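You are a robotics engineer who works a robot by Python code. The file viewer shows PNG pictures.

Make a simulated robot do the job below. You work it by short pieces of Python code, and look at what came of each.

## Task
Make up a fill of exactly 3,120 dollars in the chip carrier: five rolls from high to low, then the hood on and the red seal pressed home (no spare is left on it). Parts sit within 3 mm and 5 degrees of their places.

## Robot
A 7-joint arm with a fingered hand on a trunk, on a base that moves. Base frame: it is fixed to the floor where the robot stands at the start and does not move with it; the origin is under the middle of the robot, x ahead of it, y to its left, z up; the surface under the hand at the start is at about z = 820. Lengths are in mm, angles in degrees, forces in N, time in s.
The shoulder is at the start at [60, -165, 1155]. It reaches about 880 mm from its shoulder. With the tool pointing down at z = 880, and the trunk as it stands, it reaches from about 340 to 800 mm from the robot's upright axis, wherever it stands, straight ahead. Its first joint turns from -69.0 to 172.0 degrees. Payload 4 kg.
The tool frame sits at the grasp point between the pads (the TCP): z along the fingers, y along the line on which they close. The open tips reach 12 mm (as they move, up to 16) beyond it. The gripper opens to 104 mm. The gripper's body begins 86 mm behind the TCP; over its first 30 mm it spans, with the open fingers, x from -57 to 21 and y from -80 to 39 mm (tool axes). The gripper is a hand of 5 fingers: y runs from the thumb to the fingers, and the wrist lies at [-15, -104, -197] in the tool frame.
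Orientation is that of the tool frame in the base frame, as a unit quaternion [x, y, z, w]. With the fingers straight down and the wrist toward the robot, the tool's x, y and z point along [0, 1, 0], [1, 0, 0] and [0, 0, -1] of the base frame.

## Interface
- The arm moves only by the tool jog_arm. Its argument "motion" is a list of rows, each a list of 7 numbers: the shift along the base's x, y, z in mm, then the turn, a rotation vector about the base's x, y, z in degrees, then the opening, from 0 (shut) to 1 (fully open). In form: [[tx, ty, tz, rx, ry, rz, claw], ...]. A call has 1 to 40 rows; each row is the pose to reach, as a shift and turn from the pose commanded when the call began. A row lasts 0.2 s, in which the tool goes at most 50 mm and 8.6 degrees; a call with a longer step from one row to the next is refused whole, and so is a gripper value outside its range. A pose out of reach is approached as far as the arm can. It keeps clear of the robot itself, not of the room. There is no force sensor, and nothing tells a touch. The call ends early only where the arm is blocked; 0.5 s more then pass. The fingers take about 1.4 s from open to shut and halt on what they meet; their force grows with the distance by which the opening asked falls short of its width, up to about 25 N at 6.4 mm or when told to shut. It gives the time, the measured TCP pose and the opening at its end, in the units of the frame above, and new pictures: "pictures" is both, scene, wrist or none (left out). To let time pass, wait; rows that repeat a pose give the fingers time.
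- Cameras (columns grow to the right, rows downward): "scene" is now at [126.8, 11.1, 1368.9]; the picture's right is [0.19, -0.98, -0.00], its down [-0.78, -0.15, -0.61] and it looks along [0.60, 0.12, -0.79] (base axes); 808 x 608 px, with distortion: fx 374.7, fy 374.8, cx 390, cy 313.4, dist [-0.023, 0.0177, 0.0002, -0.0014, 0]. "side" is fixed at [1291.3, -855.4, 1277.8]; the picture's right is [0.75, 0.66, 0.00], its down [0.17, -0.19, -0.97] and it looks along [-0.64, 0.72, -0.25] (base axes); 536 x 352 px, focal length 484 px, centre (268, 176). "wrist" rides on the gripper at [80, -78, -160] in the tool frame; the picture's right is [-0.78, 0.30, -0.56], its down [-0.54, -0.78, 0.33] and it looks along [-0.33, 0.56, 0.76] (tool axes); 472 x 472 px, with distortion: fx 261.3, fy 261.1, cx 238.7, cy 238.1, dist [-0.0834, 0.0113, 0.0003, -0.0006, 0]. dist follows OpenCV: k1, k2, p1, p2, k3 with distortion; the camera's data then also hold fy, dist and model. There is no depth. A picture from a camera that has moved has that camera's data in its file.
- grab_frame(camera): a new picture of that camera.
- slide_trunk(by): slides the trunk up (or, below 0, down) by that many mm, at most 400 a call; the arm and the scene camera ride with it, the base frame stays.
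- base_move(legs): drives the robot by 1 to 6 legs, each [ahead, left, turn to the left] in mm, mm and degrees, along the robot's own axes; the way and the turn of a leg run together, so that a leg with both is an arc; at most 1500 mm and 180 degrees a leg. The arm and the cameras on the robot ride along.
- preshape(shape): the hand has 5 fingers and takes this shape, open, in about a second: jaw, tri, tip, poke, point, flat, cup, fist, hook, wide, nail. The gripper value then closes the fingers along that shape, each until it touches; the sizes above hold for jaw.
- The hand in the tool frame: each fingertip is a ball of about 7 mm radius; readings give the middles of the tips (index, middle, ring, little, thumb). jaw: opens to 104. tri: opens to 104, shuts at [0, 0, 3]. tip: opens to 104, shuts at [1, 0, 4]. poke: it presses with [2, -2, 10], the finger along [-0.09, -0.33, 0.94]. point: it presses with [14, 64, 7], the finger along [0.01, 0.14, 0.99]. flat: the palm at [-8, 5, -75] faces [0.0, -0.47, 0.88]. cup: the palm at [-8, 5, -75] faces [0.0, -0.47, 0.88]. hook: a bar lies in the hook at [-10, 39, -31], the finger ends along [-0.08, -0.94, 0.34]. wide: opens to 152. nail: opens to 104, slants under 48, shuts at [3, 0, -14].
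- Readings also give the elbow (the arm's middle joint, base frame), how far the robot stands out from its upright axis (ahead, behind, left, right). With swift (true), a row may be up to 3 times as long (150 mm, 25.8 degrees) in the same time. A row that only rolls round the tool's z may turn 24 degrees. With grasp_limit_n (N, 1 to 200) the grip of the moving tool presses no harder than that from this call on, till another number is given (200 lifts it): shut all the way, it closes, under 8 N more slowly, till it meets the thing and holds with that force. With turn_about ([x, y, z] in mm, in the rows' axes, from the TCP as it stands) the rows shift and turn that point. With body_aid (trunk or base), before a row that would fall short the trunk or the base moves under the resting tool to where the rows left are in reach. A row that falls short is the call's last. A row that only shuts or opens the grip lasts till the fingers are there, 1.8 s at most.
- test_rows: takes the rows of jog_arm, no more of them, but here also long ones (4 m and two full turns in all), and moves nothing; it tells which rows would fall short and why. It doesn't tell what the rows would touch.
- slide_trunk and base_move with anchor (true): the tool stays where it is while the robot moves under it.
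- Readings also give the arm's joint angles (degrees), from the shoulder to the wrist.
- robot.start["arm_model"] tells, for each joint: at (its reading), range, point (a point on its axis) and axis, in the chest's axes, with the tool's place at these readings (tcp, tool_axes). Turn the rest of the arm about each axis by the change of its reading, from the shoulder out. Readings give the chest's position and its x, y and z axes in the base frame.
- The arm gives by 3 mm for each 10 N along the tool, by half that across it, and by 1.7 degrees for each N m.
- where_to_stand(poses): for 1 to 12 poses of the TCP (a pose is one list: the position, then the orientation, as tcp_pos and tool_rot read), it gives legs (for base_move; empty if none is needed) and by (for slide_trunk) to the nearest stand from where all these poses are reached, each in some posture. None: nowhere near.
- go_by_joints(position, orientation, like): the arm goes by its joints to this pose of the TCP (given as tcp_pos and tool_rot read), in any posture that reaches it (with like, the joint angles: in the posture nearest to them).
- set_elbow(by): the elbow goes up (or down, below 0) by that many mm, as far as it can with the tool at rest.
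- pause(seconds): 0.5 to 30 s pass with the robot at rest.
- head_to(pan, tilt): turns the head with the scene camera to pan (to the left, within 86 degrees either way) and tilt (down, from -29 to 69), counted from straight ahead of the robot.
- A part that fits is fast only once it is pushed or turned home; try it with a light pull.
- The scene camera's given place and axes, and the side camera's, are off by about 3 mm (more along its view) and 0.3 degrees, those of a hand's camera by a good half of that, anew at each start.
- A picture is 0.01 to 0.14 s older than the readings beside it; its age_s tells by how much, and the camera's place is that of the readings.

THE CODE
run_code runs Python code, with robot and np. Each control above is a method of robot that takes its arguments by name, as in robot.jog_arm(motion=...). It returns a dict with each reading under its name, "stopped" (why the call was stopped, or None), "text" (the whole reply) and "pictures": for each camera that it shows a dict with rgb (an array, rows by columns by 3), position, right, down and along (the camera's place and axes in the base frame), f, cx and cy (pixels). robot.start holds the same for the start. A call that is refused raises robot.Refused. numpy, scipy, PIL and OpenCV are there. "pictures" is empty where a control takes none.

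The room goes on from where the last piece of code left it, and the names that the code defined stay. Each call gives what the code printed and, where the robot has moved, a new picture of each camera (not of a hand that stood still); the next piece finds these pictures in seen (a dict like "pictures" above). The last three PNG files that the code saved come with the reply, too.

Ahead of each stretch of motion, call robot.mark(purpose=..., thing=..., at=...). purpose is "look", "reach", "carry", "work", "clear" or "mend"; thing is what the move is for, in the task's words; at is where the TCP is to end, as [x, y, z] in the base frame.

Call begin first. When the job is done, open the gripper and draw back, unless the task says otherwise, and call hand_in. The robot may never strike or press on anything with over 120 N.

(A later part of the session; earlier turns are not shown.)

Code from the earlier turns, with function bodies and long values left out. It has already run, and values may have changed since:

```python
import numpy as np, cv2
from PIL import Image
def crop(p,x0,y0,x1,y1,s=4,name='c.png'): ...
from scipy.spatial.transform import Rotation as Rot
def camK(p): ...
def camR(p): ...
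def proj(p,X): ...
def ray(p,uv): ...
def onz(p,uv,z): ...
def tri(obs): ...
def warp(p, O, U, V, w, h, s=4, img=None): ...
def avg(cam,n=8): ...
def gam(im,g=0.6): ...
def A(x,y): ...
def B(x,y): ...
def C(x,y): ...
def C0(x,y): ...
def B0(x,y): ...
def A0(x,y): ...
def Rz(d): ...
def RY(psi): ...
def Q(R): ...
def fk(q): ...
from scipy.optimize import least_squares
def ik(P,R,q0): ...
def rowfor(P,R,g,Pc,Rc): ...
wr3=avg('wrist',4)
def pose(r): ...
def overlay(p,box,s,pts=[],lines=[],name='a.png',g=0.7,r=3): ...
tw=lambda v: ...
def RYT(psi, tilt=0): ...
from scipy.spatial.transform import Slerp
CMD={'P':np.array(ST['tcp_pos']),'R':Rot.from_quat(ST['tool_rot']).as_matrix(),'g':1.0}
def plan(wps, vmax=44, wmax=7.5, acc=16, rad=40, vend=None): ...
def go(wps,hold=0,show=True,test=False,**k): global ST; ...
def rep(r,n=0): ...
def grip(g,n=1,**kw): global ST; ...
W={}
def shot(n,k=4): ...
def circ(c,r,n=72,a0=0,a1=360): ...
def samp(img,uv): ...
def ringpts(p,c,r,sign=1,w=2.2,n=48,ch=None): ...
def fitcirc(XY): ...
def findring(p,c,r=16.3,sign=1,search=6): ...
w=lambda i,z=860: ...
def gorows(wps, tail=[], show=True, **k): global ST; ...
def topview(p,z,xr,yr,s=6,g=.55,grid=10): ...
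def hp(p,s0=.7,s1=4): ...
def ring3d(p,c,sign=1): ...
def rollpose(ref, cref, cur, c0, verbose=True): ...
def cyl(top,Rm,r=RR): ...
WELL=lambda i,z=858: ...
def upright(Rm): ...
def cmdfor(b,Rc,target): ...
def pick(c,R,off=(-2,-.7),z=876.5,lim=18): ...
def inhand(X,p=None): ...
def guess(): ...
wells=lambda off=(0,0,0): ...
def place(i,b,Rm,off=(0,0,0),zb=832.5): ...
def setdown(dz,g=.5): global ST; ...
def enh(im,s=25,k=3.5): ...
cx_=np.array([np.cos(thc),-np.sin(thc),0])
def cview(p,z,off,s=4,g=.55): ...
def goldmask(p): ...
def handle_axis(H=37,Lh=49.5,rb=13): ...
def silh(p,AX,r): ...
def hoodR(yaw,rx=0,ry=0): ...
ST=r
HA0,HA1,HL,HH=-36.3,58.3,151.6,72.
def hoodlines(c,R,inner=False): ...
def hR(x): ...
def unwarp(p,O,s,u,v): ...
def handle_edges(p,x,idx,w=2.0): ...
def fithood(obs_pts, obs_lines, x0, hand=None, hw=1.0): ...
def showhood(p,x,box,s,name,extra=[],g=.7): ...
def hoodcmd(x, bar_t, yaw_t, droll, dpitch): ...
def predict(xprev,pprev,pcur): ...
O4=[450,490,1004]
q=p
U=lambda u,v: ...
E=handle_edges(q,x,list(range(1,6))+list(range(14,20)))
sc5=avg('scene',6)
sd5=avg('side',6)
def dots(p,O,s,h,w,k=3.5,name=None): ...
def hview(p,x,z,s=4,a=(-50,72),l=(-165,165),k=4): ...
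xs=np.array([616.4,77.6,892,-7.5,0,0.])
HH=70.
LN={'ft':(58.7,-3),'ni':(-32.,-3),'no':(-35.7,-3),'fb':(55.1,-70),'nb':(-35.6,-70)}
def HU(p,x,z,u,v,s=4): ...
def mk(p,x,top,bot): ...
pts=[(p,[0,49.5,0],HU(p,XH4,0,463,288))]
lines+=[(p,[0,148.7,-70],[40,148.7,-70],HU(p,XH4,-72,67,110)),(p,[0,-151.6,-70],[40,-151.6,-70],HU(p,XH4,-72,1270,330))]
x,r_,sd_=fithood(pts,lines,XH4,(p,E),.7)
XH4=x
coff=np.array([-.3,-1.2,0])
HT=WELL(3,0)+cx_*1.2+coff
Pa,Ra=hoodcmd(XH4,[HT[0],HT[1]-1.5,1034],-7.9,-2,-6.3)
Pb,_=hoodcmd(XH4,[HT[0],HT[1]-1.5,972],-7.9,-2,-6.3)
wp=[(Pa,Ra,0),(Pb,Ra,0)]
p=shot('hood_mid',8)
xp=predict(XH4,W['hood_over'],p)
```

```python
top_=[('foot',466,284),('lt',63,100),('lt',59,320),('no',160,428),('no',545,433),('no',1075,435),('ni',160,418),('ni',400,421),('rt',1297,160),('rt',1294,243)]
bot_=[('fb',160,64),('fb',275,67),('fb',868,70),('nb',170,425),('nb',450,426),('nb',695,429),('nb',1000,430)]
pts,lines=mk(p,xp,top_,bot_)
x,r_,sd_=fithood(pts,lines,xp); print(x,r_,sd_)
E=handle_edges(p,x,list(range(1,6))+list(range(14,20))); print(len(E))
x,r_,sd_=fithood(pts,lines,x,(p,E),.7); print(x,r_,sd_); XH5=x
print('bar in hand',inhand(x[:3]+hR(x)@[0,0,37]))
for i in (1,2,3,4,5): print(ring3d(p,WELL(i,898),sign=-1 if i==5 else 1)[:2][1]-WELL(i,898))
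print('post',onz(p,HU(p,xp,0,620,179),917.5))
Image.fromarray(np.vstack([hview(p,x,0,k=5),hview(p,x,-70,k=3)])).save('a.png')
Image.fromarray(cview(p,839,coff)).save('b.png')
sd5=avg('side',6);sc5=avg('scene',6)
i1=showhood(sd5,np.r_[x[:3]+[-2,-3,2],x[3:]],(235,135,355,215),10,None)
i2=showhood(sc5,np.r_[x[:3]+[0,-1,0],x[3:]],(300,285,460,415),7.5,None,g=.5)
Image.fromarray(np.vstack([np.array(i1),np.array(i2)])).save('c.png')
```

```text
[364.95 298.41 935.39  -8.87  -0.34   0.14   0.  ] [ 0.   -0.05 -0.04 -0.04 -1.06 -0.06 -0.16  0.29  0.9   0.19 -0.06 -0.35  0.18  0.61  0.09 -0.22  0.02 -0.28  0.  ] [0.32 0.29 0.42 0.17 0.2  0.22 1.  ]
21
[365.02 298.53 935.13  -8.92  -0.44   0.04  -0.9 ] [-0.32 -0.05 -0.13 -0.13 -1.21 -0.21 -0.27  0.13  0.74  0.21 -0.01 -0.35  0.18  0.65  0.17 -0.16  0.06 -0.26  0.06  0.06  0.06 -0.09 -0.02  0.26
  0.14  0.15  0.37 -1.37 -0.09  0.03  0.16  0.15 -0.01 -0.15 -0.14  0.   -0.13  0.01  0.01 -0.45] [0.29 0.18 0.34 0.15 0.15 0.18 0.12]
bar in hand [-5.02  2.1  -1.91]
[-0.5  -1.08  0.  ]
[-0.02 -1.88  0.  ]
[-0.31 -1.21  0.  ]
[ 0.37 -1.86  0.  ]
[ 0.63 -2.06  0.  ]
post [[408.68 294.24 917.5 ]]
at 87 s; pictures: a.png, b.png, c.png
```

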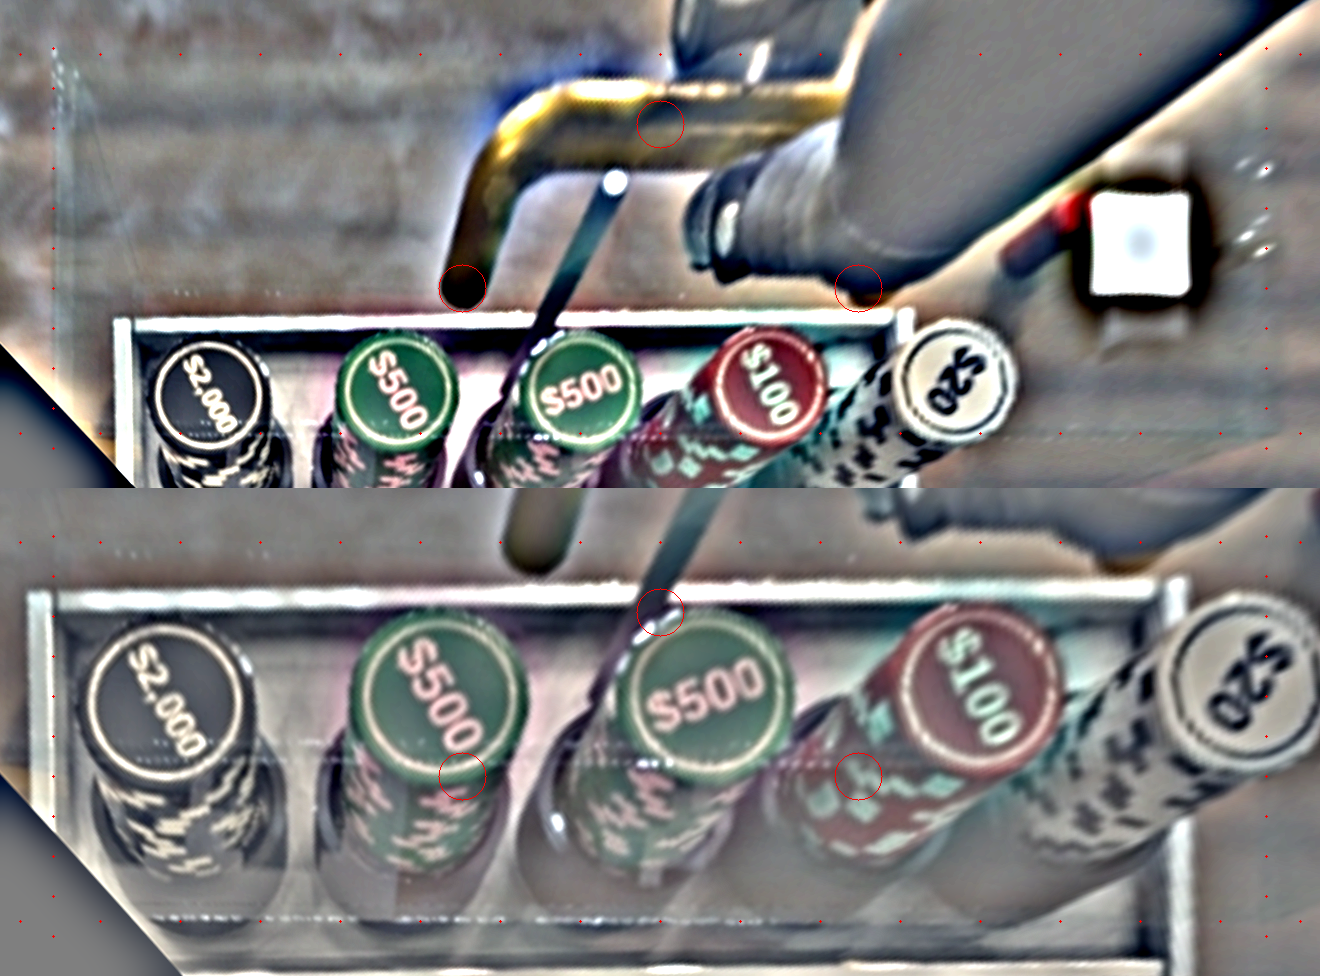

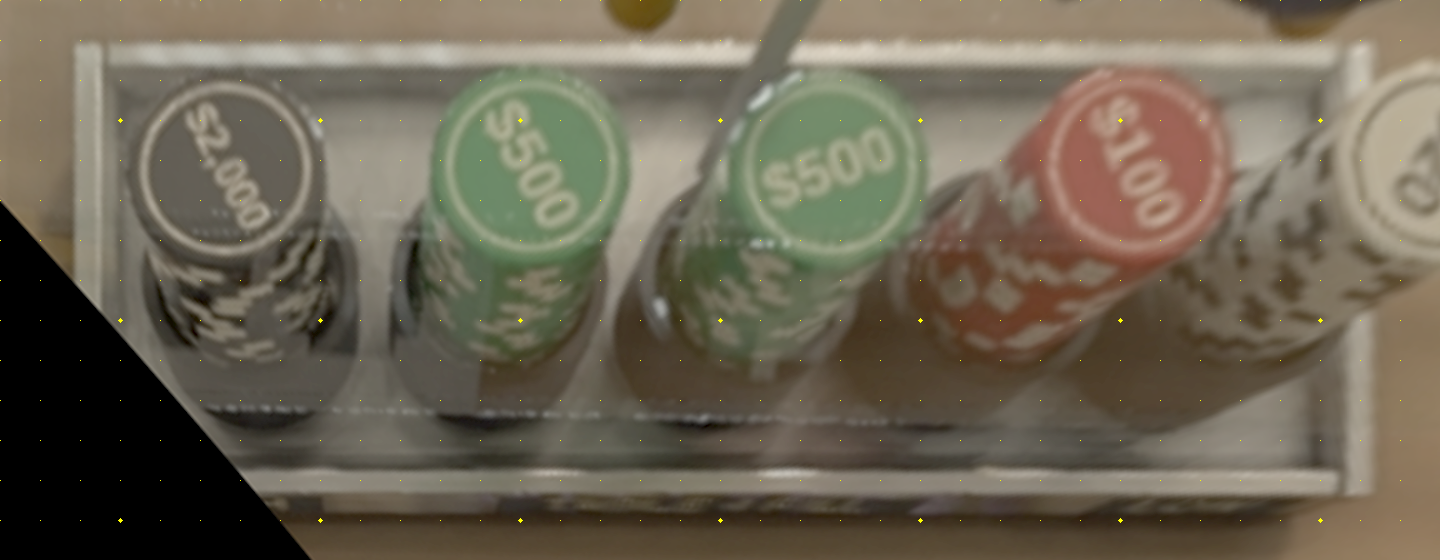

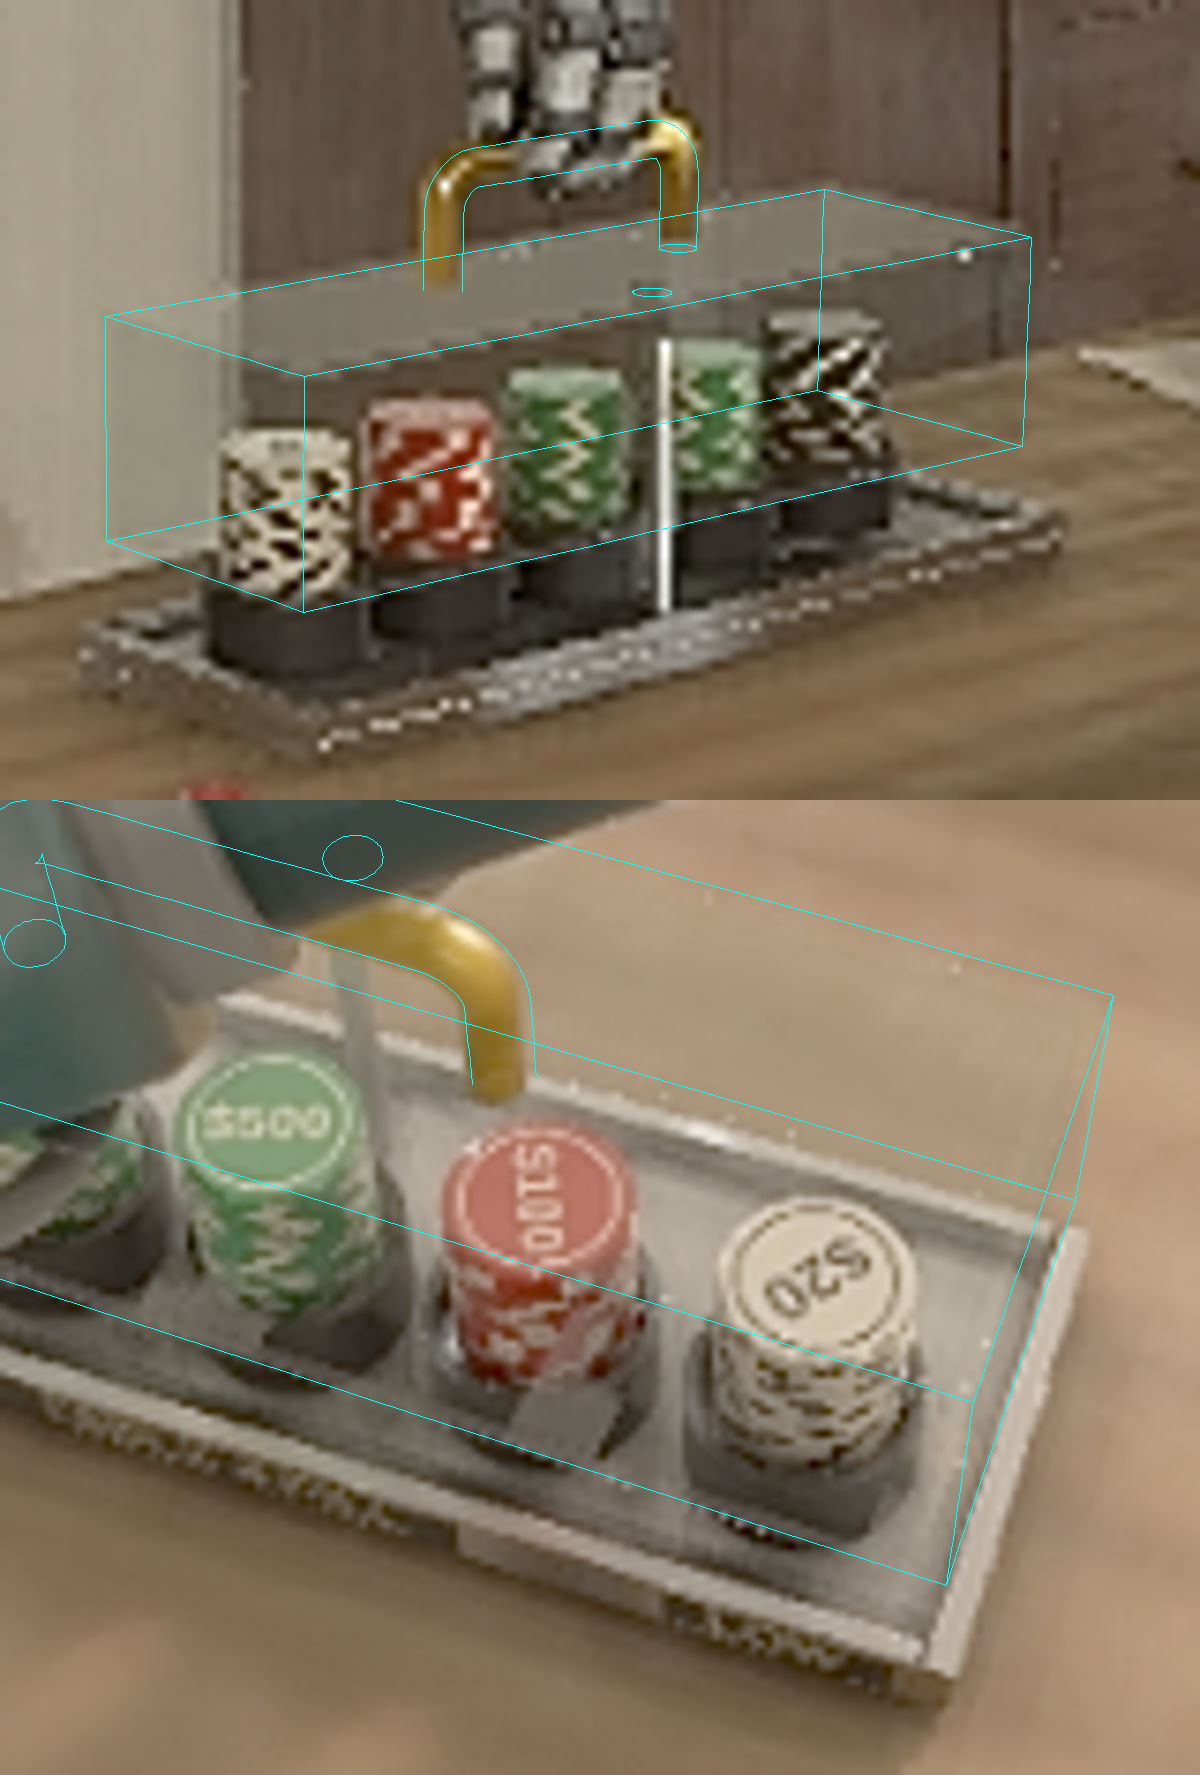

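```python
Pa,Ra=hoodcmd(XH5,[366.8,300.5,965],-7.85,.1,-1.4)
Pb,_=hoodcmd(XH5,[366.8,300.5,940],-7.85,.1,-1.4)
d0=Pa-CMD['P']; d1=Pb-CMD['P']; rv=np.degrees(Rot.from_matrix(Ra@CMD['R'].T).as_rotvec())
rows=[list(d0*[.8,.8,.6])+list(rv*.7)+[0]]+[list(d0+(d1-d0)*f)+list(rv)+[0] for f in (.12,.42,.7,.9,1.)]
print(np.array(rows)); print(robot.test_rows(motion=rows)['text'])
r=robot.jog_arm(motion=rows); CMD.update(P=Pb,R=Ra); ST=r; rep(r); print('short' in r['text'])
p=shot('hood_down',8)
xp=predict(XH5,W['hood_mid'],p); xp[5]+=1.3; xp[0]-=.8; print(xp)
Image.fromarray(np.vstack([hview(p,xp,0,k=5),hview(p,xp,-70,k=3)])).save('a.png')
Image.fromarray(cview(p,839,coff)).save('b.png')
sd5=avg('side',6);sc5=avg('scene',6)
i1=overlay(sd5,(235,135,355,215),10,name=None)
i2=overlay(sc5,(300,285,460,415),7.5,name=None,g=.5)
Image.fromarray(np.vstack([np.array(i1),np.array(i2)])).save('c.png')
```

```text
[[  1.36   1.33  -4.3   -0.07  -0.98   0.75   0.  ]
 [  1.7    1.67 -10.16  -0.11  -1.4    1.07   0.  ]
 [  1.7    1.67 -17.66  -0.11  -1.4    1.07   0.  ]
 [  1.7    1.67 -24.66  -0.11  -1.4    1.07   0.  ]
 [  1.7    1.67 -29.66  -0.11  -1.4    1.07   0.  ]
 [  1.7    1.67 -32.16  -0.11  -1.4    1.07   0.  ]]
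every row is in reach
fingertips at the last pose, as now bent (base frame): [[376.0, 311.0, 936.0], [375.0, 294.0, 938.0], [374.0, 279.0, 943.0], [367.0, 266.0, 955.0], [360.0, 307.0, 932.0]]
rows 0 t 88.6 stopped None P [366.7 305.  936.4] dP [-0.94  0.52 -0.27] dR [0.1, 0.55, 0.04] w 5.1 
 tips [[6.7, 8.2, 2.8], [-11.2, 7.9, 3.0], [-27.1, 10.3, 0.3], [-42.2, 5.5, -11.4], [1.6, -7.9, 2.0]] 
 q [90.6, -5.6, -100.3, 110.7, -139.3, 111.7, -68.5] chest [-64.7, 142.0, 1151.5]
False
[367.75 299.94 902.46  -7.86  -0.28   0.1 ]
at 89 s; pictures: scene, wrist, side, a.png, b.png, c.png
```

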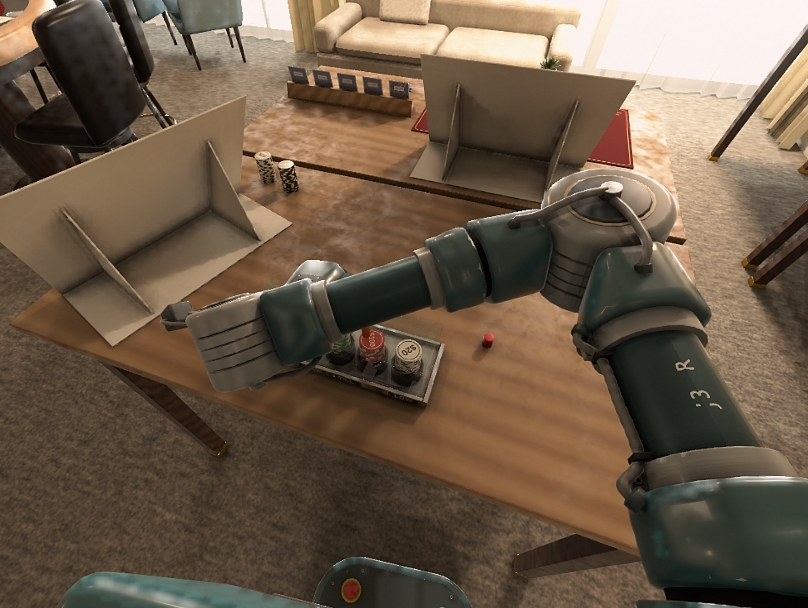

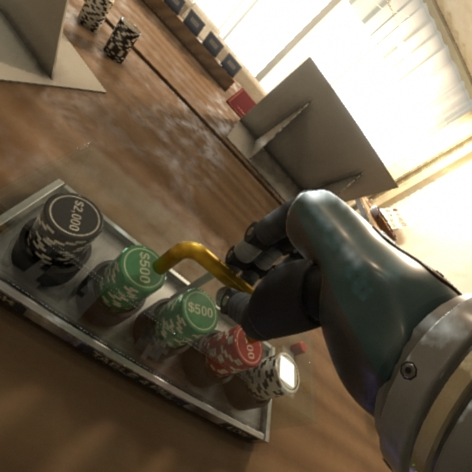

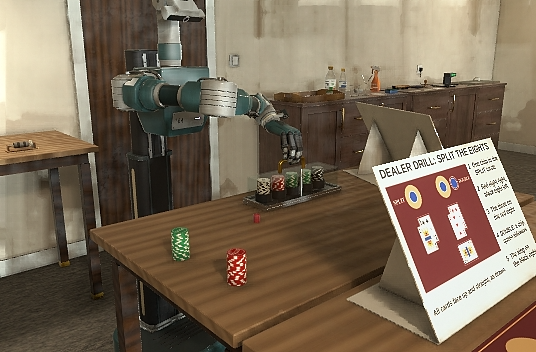

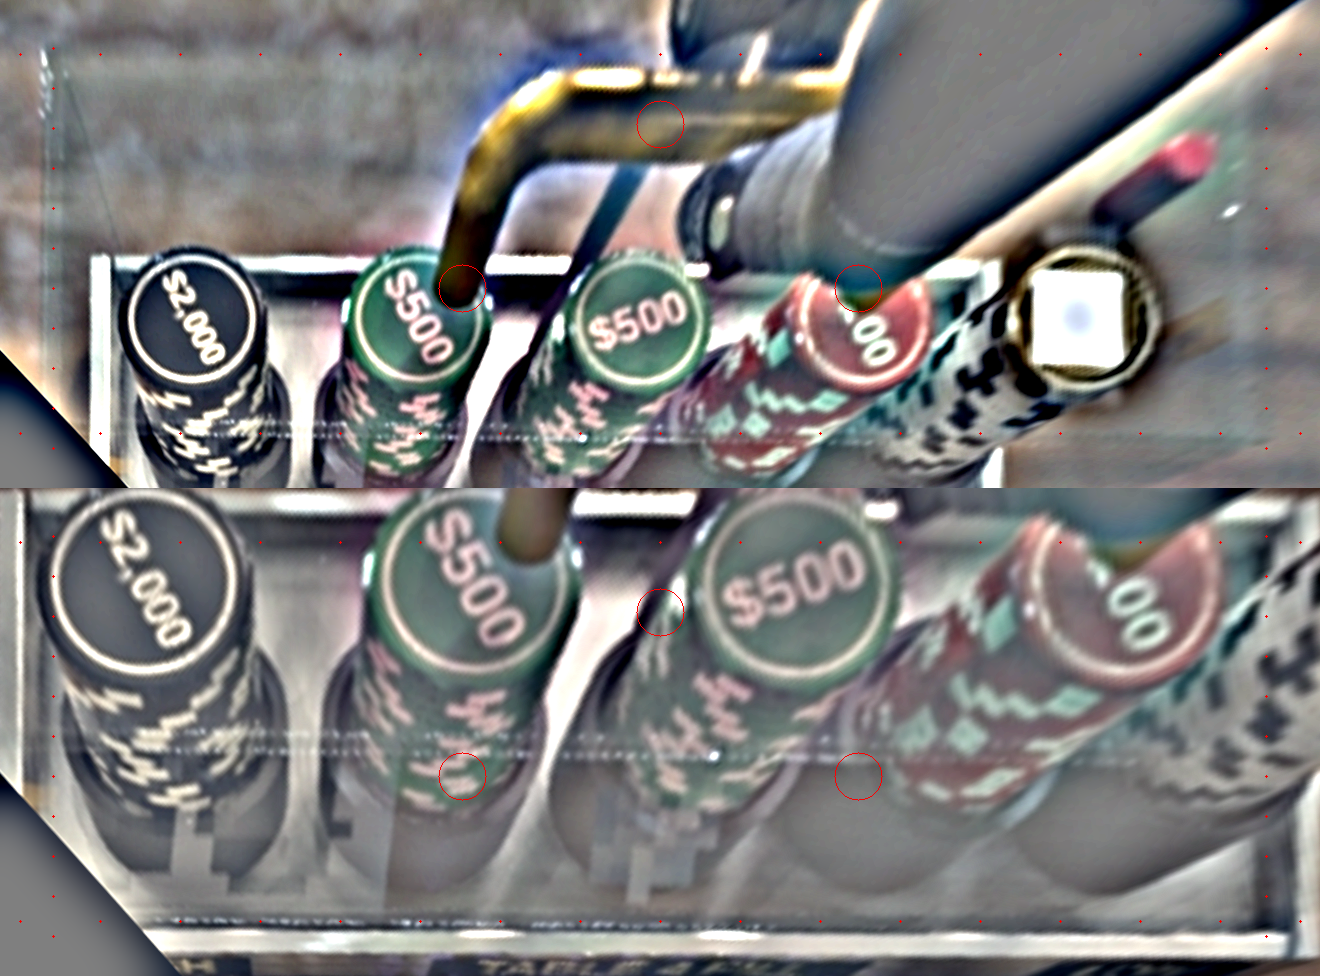

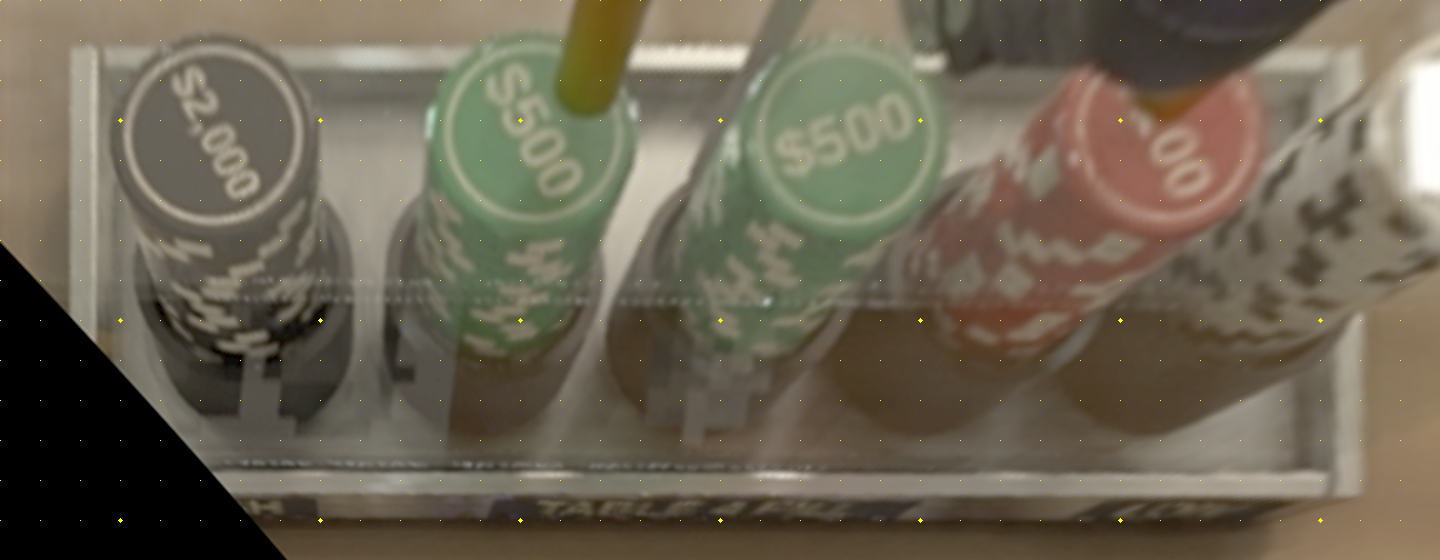

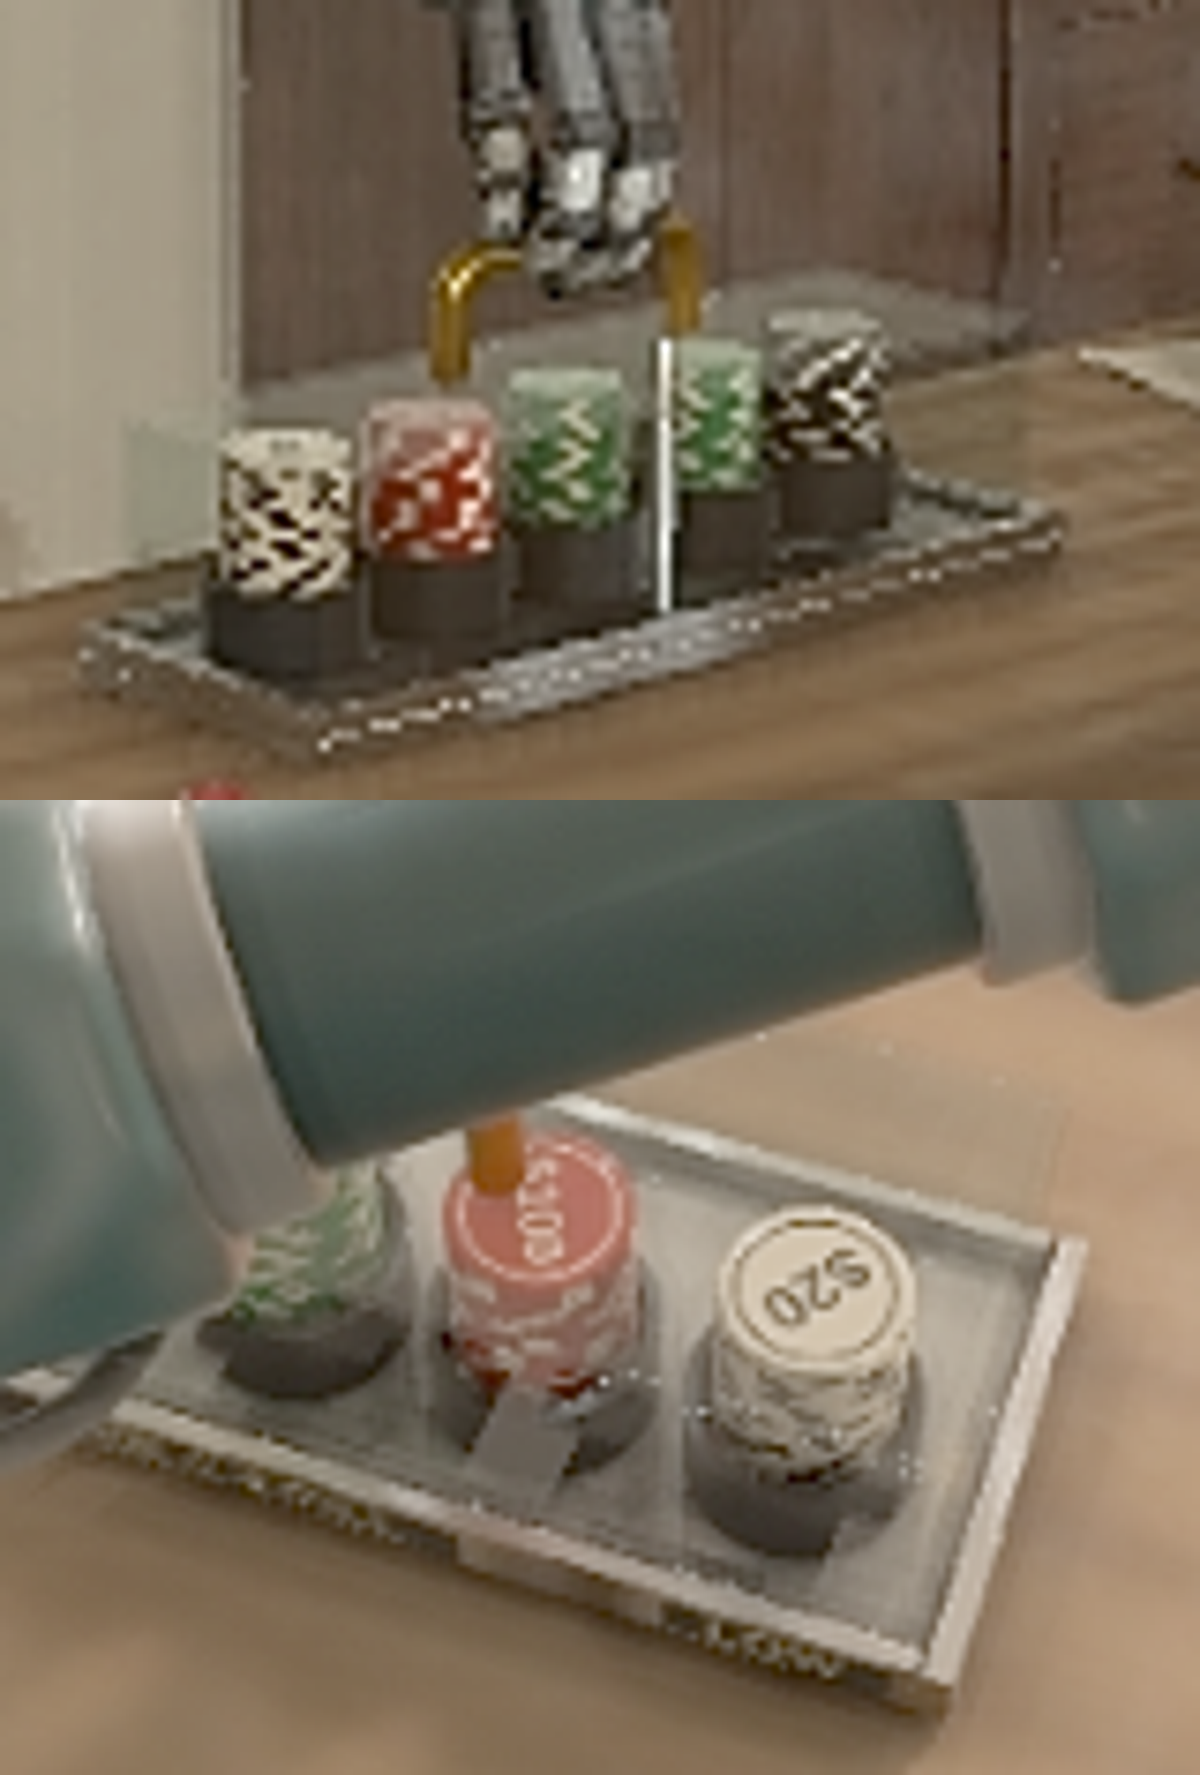

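```python
top_=[('foot',457,285),('lt',41,100),('lt',44,300),('no',180,434),('no',582,438),('no',1100,441),('ni',200,422),('ni',290,423),('rt',1266,300),('rt',1266,150)]
bot_=[('nb',170,433),('nb',330,435),('nb',500,436),('nb',750,440)]
pts,lines=mk(p,xp,top_,bot_)
pts.append((p,[58.3,152,0],HU(p,xp,0,42,45)))
x,r_,sd_=fithood(pts,lines,xp); print(x,r_,sd_)
E=handle_edges(p,x,list(range(3,6))+list(range(14,20))); print(len(E))
x,r_,sd_=fithood(pts,lines,x,(p,E),.7); print(x,r_,sd_); XH6=x
print('bar in hand',inhand(x[:3]+hR(x)@[0,0,37]),'bottom corners z',[(x[:3]+hR(x)@[a,l,-HH])[2].round(1) for a in(HA0,HA1) for l in(HL,-HL)])
for i in (1,3): print(ring3d(p,WELL(i,898))[0]-WELL(i,898))
i1=showhood(sd5,np.r_[x[:3]+[-2,-3,2.5],x[3:]],(235,135,355,215),10,'a.png')
showhood(p,x,(0,120,350,460),3.5,'b.png',g=.55)
```

```text
[366.21 301.8  904.6   -8.08   0.1    0.81   0.  ] [ 0.19  0.43 -0.35  0.3  -0.21  1.13 -0.4  -0.15 -0.34  0.37  0.46 -0.14  0.12 -0.09  0.14  0.1   0.62  0.  ] [0.35 0.34 0.4  0.19 0.18 0.27 1.  ]
15
[366.33 302.12 904.33  -8.21  -0.06   0.74  -0.57] [-0.37  0.21 -0.55  0.48 -0.25  1.2  -0.46 -0.27 -0.49  0.31  0.38 -0.08  0.11  0.07  0.25  0.17  0.62  0.18  0.12  0.05  0.27 -1.12  0.01  0.37
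  0.49  0.41 -0.19 -0.17 -0.1  -0.24 -0.1  -0.17 -0.29] [0.37 0.23 0.37 0.18 0.15 0.24 0.15]
bar in hand [-3.47  1.67 -4.23] bottom corners z [np.float64(834.7), np.float64(835.0), np.float64(833.4), np.float64(833.7)]
[-0.51  0.26 -0.68]
[-0.85  0.65 -0.23]
at 89 s; pictures: a.png, b.png
```

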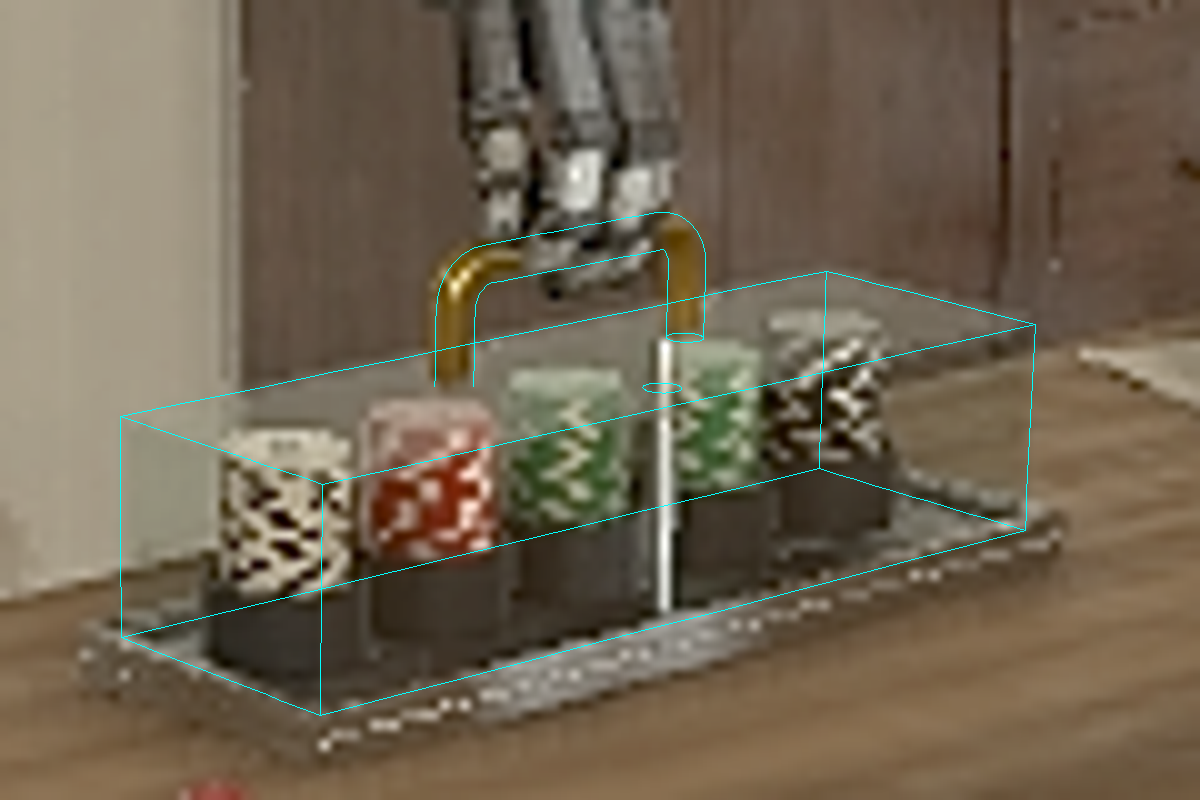

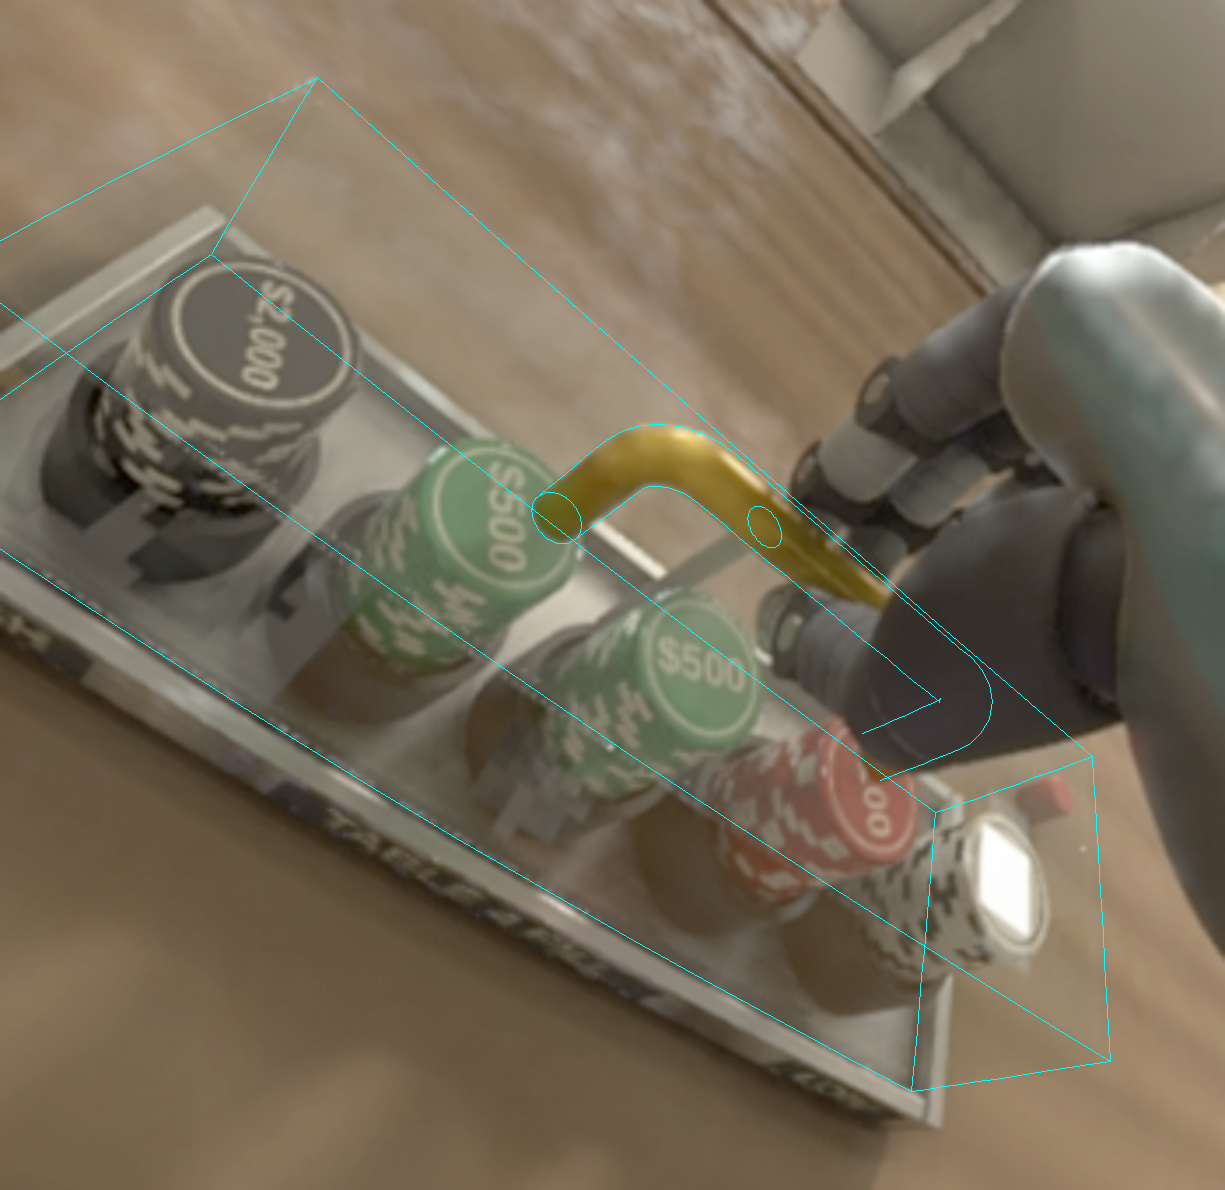

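```python
robot.mark(purpose="clear",thing="hood",at=[366,305,985])
grip(.33)
p=shot('hood_free',4)
robot.mark(purpose="reach",thing="red seal",at=[436,61,839])
P=CMD['P'].copy()
Rm_=Slerp([0,1],Rot.from_matrix([CMD['R'],RY(30)]))([.12,.85]).as_matrix()
wp=[(P+[-4,0,52],Rm_[0],.4),([428,95,968],Rm_[1],.6),([436,60,880],RY(30),.7)]
go(wp,rad=[22,50],acc=13,test=True)
go(wp,rad=[22,50],acc=13)
print('short' in ST['text'])
r=robot.preshape(shape="tri"); ST=r; CMD['g']=1.0; rep(r)
p=shot('seal_hover',6)
sc6=avg('scene',8); sd6=avg('side',6)
crop(gam(p['rgb'],.7),160,250,260,350,9,'a.png')
crop(gam(sc6['rgb'],.6),230,260,470,420,6,'b.png')
```

```text
rows 1 t 90.1 stopped None P [366.6 304.7 936.2] dP [-1.04  0.22 -0.47] dR [0.09, 0.39, 0.05] w 34.6 
 tips [[7.1, 24.5, 3.7], [-11.3, 23.2, 3.8], [-26.9, 24.3, 0.1], [-41.9, 26.8, -11.4], [0.1, -25.1, 1.9]] 
 q [90.6, -5.5, -100.4, 110.6, -139.4, 111.6, -68.5] chest [-65.6, 141.9, 1151.1]
11 every row is in reach
rows 11 t 93.6 stopped None P [435.6  61.4 879.5] dP [-0.4  1.4 -0.5] dR [-0.24, 0.27, 0.16] w 72.2 
 tips [[5.8, 42.9, 3.9], [-11.0, 42.8, 4.2], [-27.2, 43.8, 0.7], [-42.9, 45.4, -13.6], [0.3, -45.0, 2.0]] 
 q [92.2, 52.4, -106.0, 119.5, -124.5, 50.1, -129.4] chest [-66.5, 138.4, 1151.3]
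False
rows 0 t 94.5 stopped None P [435.9  61.7 879.6] dP [-0.1  1.7 -0.4] dR [-0.24, 0.27, 0.16] w 98.0 
 tips [[9.2, 58.5, 2.5], [-9.1, 58.5, 3.5], [-24.4, -7.9, -51.0], [-37.2, -8.9, -57.2], [0.5, -59.4, 2.1]] 
 q [92.2, 52.4, -106.0, 119.5, -124.5, 50.2, -129.4] chest [-66.4, 138.4, 1151.3]
at 97 s; pictures: scene, wrist, side, a.png, b.png
```

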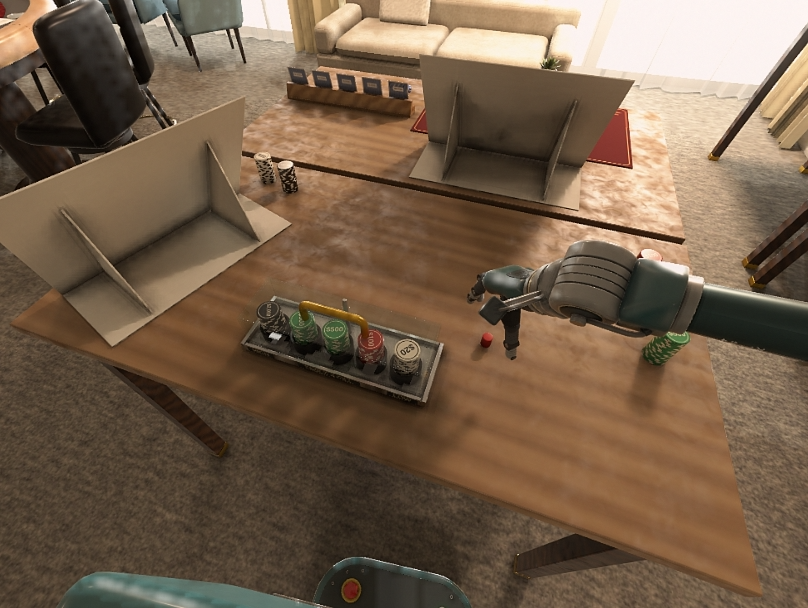

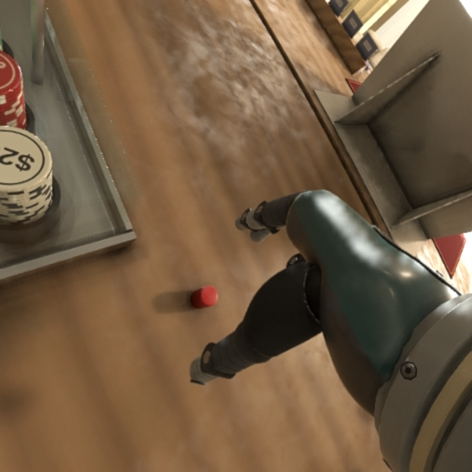

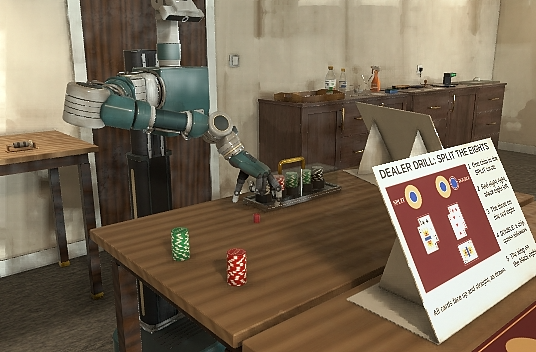

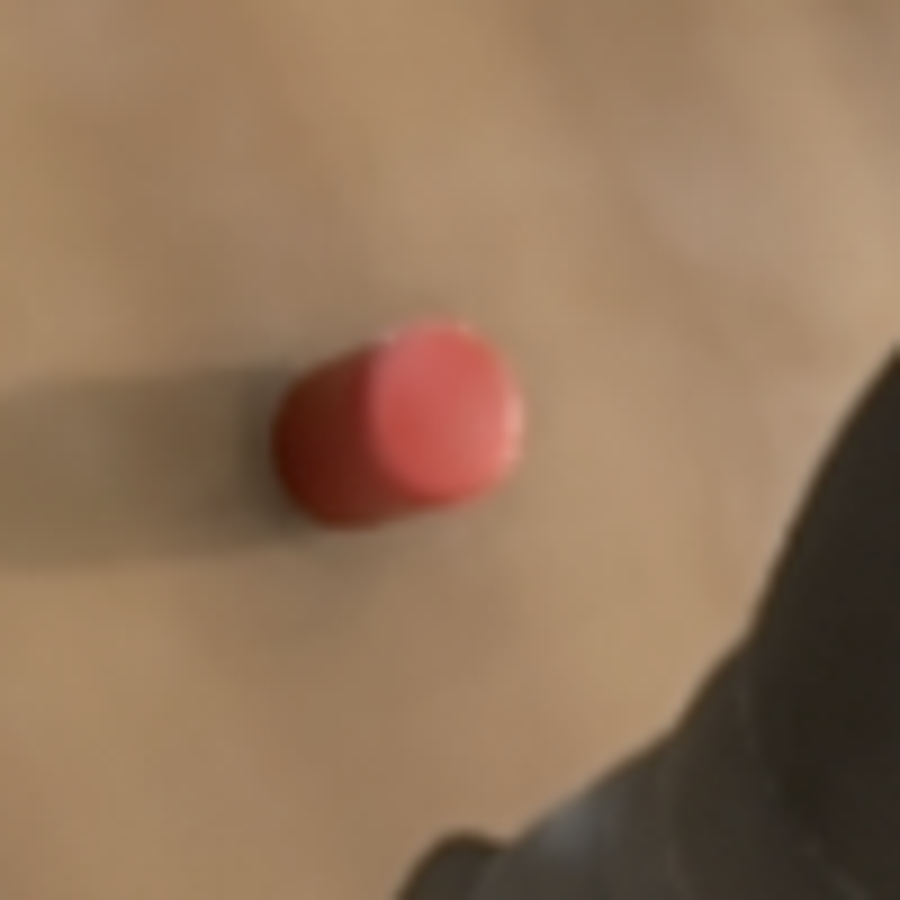

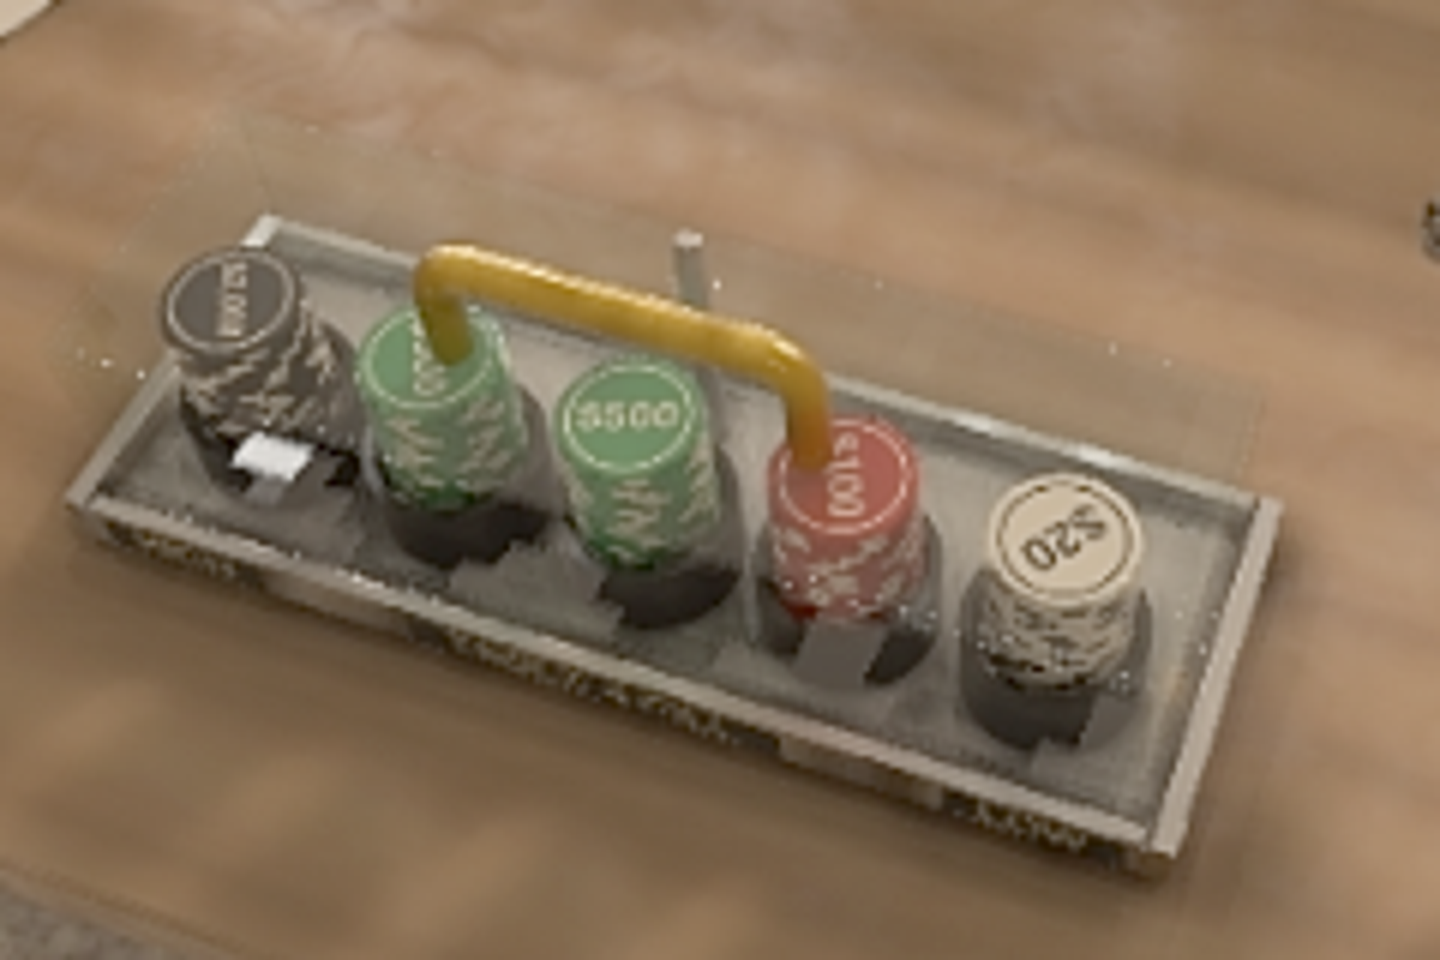

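```python
from scipy.spatial import ConvexHull
def redness(p):
    f=p['rgb'].astype(float)+4; return np.log(f[...,0])-np.log(f[...,1])-.5*(np.log(f[...,1])-np.log(f[...,2]))
def hullpts(p,b,Rm,r,h):
    X=np.r_[circ([0,0,0],r,60),circ([0,0,h],r,60)]@Rm.T+b; uv=proj(p,X); H=ConvexHull(uv); return uv[H.vertices],H.equations
def sealedge(p,b,Rm,r,h,w=3.,n=60):
    uv,eq=hullpts(p,b,Rm,r,h); uv=np.r_[uv,uv[:1]]; s=np.r_[0,np.cumsum(np.linalg.norm(np.diff(uv,axis=0),axis=1))]
    g=redness(p); out=[]
    for t in np.linspace(0,s[-1],n,endpoint=False):
        P=np.array([np.interp(t,s,uv[:,k]) for k in (0,1)]); e=eq[np.argmax(eq[:,:2]@P+eq[:,2])][:2]
        ts=np.arange(-w,w+.01,.1); v=samp(g,P+ts[:,None]*e); lo,hi=v[-5:].mean(),v[:5].mean()
        if hi-lo<.35: continue
        k=np.argmin(np.abs(v-(lo+hi)/2)); out.append(P+ts[k]*e)
    return np.array(out)
def hulldist(p,b,Rm,r,h,E):
    _,eq=hullpts(p,b,Rm,r,h); return (E@eq[:,:2].T+eq[:,2]).max(1)
I3=np.eye(3)
for q,c in ((p,[436,60]),(W['wh_hover'],[436,60]),(wr3,[436,60])):
    x=np.r_[c,8,22.]
    for it in range(3):
        E=sealedge(q,np.r_[x[:2],820],I3,x[2],x[3],w=4 if it==0 else 2.5)
        s=least_squares(lambda x:hulldist(q,np.r_[x[:2],820],I3,x[2],x[3],E),x,loss='soft_l1',f_scale=.3); x=s.x
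    print(x,len(E),np.abs(s.fun).mean())
    if q is p: XS=x
sealc=lambda b,Rm=I3,r=8,h=22:[circ([0,0,0],r)@Rm.T+b,circ([0,0,h],r)@Rm.T+b]
overlay(p,(160,250,260,350),9,[],sealc(np.r_[XS[:2],820],I3,XS[2],XS[3]),'a.png')
xh=np.array([366.3,302.1,904,-8.0,0,0])
showhood(sc6,xh+[0,-1,0,0,0,0],(230,260,470,420),6,'b.png',g=.6)
showhood(W['hood_free'],XH6,(0,120,350,460),3.5,'c.png',g=.55)
```

```text
[436.47  60.21   8.23  20.36] 60 0.18266043985937752
[436.14  60.84   7.83  20.24] 56 0.30824492704874695
[437.78  58.95   8.87  10.25] 60 0.10140174476705213
at 97 s; pictures: a.png, b.png, c.png
```

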